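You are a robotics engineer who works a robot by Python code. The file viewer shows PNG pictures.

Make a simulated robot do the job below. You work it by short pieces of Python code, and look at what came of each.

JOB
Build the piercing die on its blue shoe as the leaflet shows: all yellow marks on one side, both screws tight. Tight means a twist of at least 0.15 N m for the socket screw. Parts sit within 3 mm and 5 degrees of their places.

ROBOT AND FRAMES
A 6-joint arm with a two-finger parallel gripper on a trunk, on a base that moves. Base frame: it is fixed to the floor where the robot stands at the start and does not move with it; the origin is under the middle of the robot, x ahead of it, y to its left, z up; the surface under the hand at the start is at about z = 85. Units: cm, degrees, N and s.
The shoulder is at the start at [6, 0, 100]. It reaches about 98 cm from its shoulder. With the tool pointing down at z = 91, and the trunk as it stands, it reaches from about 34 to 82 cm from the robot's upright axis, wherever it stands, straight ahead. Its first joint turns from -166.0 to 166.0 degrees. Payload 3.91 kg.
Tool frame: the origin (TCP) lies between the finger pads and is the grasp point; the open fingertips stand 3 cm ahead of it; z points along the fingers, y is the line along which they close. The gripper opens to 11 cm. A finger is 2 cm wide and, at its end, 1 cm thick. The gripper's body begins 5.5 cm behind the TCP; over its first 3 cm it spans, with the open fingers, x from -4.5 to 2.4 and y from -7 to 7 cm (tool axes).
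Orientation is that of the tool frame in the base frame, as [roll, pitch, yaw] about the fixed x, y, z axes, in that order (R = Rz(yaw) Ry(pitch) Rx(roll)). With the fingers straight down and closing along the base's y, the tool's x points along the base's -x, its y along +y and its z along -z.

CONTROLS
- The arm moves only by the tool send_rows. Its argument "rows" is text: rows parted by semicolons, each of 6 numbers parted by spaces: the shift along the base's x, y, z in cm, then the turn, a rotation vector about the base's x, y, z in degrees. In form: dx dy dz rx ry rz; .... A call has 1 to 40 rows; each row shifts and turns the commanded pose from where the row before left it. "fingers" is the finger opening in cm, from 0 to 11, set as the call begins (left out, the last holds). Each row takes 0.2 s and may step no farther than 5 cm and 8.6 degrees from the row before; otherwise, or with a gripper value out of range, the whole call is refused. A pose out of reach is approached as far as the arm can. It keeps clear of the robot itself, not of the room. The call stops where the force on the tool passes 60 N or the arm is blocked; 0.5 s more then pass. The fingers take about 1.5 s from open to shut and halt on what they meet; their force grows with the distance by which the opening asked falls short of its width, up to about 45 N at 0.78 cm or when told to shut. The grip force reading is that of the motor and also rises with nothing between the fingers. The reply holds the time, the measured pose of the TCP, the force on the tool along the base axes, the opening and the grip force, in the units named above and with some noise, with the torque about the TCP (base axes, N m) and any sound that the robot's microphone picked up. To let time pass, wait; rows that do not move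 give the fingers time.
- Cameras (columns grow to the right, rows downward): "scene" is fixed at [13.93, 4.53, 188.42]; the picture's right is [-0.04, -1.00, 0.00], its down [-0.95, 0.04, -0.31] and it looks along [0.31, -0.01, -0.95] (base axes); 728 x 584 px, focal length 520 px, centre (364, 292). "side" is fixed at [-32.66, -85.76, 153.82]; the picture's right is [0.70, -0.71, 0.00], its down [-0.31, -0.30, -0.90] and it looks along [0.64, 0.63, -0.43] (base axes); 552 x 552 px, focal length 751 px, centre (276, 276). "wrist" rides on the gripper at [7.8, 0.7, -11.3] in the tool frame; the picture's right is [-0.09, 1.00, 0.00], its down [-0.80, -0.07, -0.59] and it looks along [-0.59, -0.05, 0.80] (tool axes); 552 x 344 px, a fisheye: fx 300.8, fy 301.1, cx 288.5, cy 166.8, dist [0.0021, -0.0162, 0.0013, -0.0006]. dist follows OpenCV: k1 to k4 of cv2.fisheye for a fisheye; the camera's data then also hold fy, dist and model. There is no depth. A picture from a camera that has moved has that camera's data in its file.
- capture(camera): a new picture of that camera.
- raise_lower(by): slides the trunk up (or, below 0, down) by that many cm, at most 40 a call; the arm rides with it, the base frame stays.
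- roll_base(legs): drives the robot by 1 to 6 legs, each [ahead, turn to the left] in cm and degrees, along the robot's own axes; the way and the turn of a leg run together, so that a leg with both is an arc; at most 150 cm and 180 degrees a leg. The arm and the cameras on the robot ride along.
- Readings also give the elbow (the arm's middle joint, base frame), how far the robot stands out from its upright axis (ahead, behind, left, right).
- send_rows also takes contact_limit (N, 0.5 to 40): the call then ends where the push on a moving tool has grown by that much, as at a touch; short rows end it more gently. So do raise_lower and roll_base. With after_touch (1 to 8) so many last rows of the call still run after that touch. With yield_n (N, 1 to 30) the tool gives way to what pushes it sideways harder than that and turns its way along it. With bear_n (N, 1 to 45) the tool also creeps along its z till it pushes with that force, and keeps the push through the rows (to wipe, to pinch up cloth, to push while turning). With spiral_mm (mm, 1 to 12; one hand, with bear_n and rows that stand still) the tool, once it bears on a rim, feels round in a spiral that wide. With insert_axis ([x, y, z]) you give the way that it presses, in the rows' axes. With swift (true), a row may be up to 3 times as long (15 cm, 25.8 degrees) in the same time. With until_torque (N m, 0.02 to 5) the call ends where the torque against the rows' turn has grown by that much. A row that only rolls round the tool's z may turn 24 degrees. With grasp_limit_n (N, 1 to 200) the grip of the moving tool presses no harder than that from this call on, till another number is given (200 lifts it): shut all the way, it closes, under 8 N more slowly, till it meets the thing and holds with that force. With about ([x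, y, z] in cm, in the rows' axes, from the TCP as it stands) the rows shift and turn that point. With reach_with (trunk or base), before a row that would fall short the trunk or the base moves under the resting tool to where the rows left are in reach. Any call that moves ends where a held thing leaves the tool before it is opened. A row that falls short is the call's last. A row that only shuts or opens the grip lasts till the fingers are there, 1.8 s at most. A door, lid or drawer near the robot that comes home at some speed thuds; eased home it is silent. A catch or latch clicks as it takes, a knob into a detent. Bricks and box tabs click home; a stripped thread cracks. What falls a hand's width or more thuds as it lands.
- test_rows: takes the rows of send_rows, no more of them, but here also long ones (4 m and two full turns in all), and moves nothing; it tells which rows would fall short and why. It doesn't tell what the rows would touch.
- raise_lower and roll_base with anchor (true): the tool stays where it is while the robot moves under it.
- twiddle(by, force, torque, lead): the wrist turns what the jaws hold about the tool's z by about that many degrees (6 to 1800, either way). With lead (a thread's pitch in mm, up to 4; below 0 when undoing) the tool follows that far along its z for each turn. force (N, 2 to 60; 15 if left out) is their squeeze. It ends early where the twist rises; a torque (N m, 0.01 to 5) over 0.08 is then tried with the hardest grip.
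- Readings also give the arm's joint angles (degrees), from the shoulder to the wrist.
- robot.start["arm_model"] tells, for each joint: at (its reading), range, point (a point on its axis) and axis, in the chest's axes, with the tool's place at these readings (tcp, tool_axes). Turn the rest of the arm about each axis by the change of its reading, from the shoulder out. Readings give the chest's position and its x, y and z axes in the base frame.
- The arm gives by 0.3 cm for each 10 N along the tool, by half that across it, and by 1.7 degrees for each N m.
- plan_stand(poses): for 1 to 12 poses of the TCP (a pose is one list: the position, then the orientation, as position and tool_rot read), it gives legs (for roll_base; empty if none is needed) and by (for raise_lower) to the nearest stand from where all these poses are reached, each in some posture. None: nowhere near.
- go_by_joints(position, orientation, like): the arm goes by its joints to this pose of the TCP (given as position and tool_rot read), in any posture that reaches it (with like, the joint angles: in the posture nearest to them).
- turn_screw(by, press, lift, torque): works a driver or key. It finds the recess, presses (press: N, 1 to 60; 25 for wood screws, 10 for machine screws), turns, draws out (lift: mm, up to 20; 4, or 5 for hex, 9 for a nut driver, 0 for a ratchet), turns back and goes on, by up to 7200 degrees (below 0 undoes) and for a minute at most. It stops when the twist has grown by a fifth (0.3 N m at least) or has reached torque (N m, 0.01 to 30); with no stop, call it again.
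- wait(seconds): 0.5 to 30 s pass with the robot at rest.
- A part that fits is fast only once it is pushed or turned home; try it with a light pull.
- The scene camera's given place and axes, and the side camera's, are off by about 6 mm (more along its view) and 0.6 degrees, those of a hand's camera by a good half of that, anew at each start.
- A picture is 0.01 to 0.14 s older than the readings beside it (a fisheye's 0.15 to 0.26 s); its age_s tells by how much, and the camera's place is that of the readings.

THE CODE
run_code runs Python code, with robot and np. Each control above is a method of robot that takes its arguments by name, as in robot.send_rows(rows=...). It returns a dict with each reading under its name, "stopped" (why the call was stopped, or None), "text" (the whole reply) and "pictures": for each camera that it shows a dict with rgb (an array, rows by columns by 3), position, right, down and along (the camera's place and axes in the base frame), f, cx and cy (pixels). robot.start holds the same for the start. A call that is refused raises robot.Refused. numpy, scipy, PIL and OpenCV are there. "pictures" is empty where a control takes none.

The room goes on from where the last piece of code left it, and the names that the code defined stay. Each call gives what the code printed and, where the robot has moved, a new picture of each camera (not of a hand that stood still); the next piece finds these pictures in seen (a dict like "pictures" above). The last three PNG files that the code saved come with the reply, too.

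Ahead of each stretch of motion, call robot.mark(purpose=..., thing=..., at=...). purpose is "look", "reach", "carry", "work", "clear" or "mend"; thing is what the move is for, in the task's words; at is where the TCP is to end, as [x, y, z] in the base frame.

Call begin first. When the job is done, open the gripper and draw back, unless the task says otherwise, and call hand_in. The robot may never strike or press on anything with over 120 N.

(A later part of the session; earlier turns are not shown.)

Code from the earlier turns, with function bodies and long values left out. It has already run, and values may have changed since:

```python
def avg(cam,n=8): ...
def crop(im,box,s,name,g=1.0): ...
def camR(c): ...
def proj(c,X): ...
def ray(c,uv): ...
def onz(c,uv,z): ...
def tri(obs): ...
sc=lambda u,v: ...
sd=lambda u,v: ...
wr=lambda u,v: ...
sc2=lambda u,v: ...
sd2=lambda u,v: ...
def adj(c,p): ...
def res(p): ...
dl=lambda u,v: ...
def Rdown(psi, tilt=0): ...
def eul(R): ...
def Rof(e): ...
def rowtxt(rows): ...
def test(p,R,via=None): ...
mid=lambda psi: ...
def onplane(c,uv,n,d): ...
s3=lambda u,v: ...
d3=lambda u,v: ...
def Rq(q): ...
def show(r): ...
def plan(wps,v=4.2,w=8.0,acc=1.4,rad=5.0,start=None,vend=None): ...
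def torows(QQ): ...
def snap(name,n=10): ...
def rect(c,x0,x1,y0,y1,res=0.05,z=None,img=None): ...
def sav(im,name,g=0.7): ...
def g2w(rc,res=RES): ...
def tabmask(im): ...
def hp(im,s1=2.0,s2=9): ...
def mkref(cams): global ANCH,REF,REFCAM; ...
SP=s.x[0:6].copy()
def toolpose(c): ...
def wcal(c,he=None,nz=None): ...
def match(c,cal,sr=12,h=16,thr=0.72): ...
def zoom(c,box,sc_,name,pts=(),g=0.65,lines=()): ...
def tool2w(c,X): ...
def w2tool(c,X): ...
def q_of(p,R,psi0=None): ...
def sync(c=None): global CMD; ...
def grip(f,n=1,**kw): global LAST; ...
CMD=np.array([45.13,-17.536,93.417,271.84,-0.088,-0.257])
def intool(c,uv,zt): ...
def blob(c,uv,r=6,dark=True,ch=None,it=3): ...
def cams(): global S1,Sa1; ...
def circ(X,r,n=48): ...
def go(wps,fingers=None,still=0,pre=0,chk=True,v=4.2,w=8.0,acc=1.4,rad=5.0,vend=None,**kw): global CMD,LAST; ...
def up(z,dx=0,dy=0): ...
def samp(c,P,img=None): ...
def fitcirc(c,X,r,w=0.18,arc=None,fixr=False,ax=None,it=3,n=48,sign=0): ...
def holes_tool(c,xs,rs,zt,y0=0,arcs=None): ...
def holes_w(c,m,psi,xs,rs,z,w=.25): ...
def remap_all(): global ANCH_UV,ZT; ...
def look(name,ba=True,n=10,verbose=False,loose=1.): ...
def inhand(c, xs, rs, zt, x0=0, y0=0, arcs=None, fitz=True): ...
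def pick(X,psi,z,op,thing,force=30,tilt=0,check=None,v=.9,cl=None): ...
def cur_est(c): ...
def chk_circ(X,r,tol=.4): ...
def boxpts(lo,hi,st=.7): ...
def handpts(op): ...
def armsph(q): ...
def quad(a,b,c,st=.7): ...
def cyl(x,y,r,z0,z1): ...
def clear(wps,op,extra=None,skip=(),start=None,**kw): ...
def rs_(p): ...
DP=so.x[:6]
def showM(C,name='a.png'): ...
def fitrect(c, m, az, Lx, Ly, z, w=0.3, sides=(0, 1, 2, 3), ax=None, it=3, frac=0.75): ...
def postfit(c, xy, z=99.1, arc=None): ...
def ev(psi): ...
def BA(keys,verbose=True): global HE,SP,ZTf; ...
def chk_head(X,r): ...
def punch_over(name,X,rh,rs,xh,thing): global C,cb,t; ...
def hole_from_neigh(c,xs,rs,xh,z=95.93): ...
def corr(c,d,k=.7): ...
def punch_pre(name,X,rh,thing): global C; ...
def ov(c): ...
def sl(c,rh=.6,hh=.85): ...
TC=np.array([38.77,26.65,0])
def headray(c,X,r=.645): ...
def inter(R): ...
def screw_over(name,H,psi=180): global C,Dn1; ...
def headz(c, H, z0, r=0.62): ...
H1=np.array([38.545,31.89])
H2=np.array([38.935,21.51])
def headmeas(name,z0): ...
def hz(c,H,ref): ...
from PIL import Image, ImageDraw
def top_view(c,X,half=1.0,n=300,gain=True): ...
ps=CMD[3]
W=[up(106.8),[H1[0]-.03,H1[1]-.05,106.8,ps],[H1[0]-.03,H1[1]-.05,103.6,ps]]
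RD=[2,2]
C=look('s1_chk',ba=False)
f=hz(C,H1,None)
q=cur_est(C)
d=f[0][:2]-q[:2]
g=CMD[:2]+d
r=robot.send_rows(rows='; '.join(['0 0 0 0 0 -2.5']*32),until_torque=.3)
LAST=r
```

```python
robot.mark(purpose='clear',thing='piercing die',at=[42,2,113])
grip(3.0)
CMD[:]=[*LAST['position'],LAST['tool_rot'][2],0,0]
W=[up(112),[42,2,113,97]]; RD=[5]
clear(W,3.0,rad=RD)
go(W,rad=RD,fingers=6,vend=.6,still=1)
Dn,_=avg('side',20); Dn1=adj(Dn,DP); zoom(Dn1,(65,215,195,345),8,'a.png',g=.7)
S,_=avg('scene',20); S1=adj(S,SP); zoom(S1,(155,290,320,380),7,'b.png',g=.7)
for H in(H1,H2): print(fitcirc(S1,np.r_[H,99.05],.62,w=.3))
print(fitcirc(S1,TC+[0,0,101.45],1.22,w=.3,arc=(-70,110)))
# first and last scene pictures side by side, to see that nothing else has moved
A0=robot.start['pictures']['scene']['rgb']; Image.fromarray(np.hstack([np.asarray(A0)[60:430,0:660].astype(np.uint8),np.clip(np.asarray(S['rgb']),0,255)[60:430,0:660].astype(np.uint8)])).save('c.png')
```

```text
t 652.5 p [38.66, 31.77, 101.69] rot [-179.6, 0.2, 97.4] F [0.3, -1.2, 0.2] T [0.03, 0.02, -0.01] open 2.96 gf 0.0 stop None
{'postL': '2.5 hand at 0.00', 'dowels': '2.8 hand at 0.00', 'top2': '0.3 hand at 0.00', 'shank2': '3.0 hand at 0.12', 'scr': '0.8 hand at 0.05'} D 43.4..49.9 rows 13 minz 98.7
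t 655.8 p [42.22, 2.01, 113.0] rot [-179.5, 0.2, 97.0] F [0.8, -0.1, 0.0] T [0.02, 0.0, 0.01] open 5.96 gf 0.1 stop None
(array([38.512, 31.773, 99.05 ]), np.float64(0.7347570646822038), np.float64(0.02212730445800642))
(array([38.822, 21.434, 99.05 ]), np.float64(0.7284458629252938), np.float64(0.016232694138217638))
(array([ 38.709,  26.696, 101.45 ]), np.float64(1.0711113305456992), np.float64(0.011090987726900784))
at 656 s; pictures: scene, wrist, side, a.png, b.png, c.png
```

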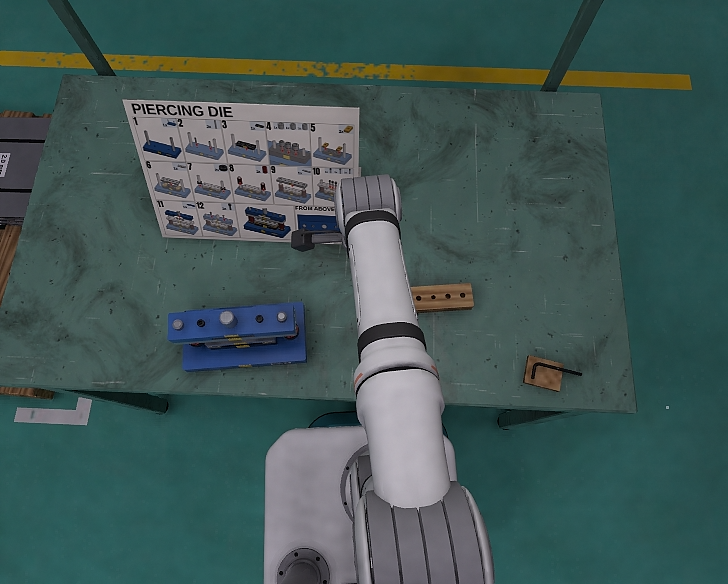

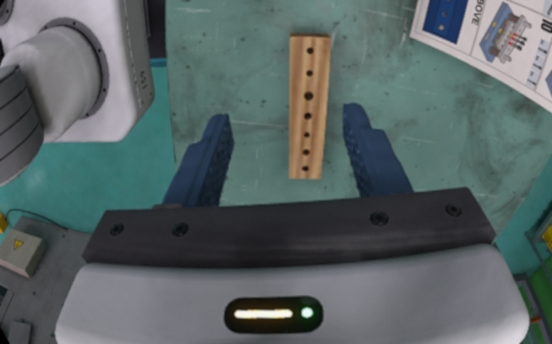

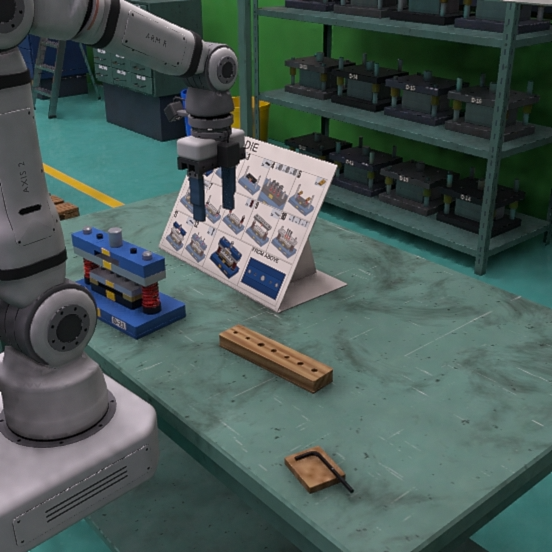

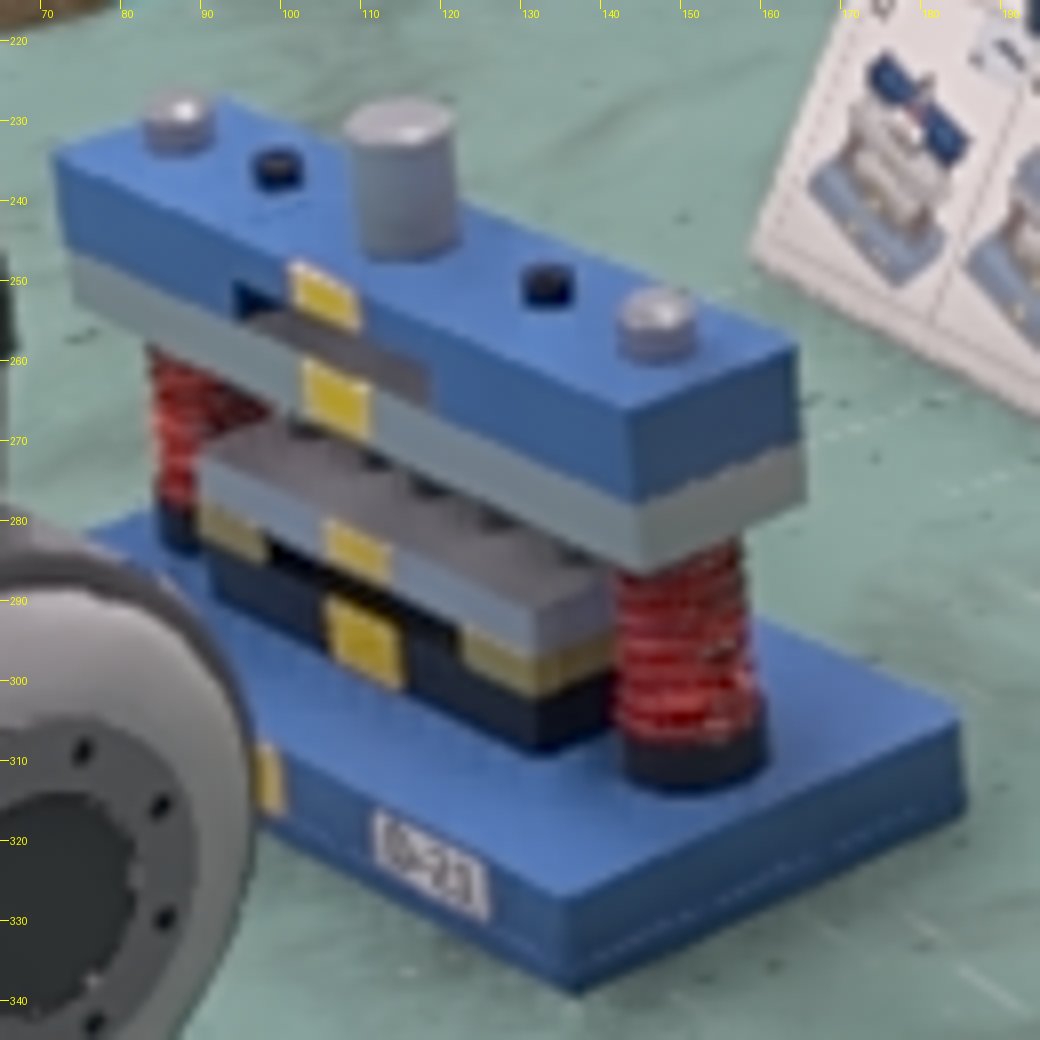

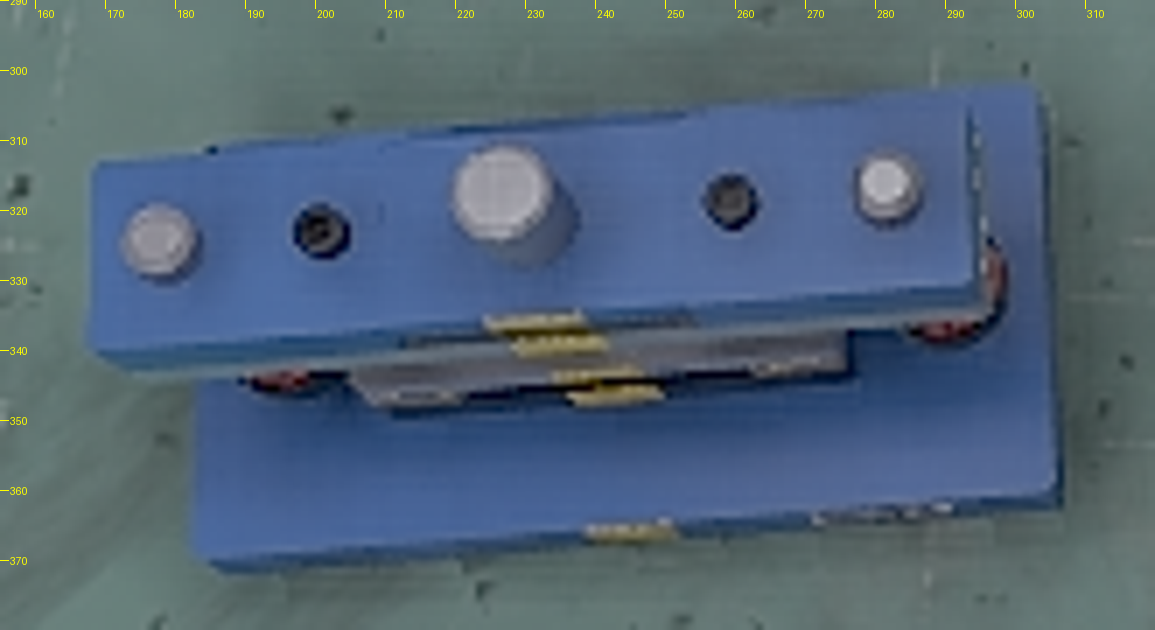

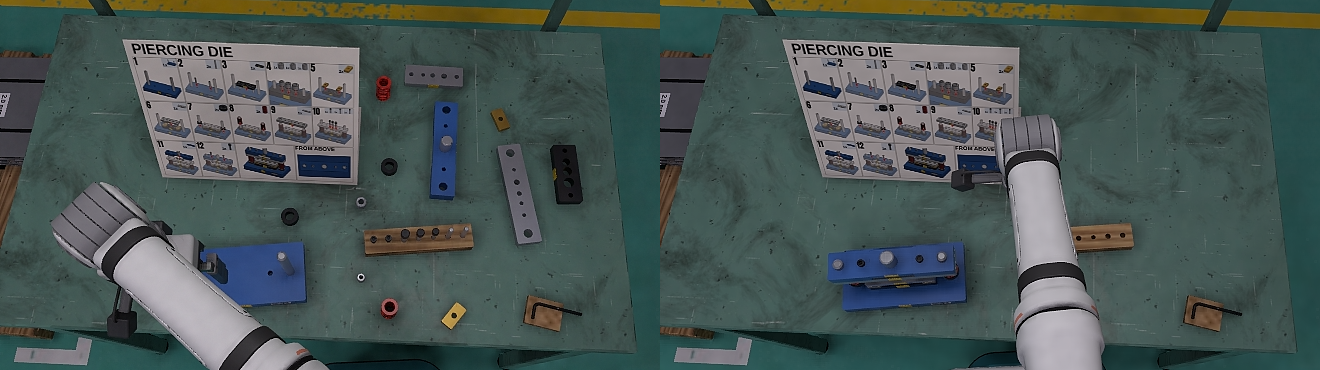

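Request:
hand_in()

```text
Handed in.
```

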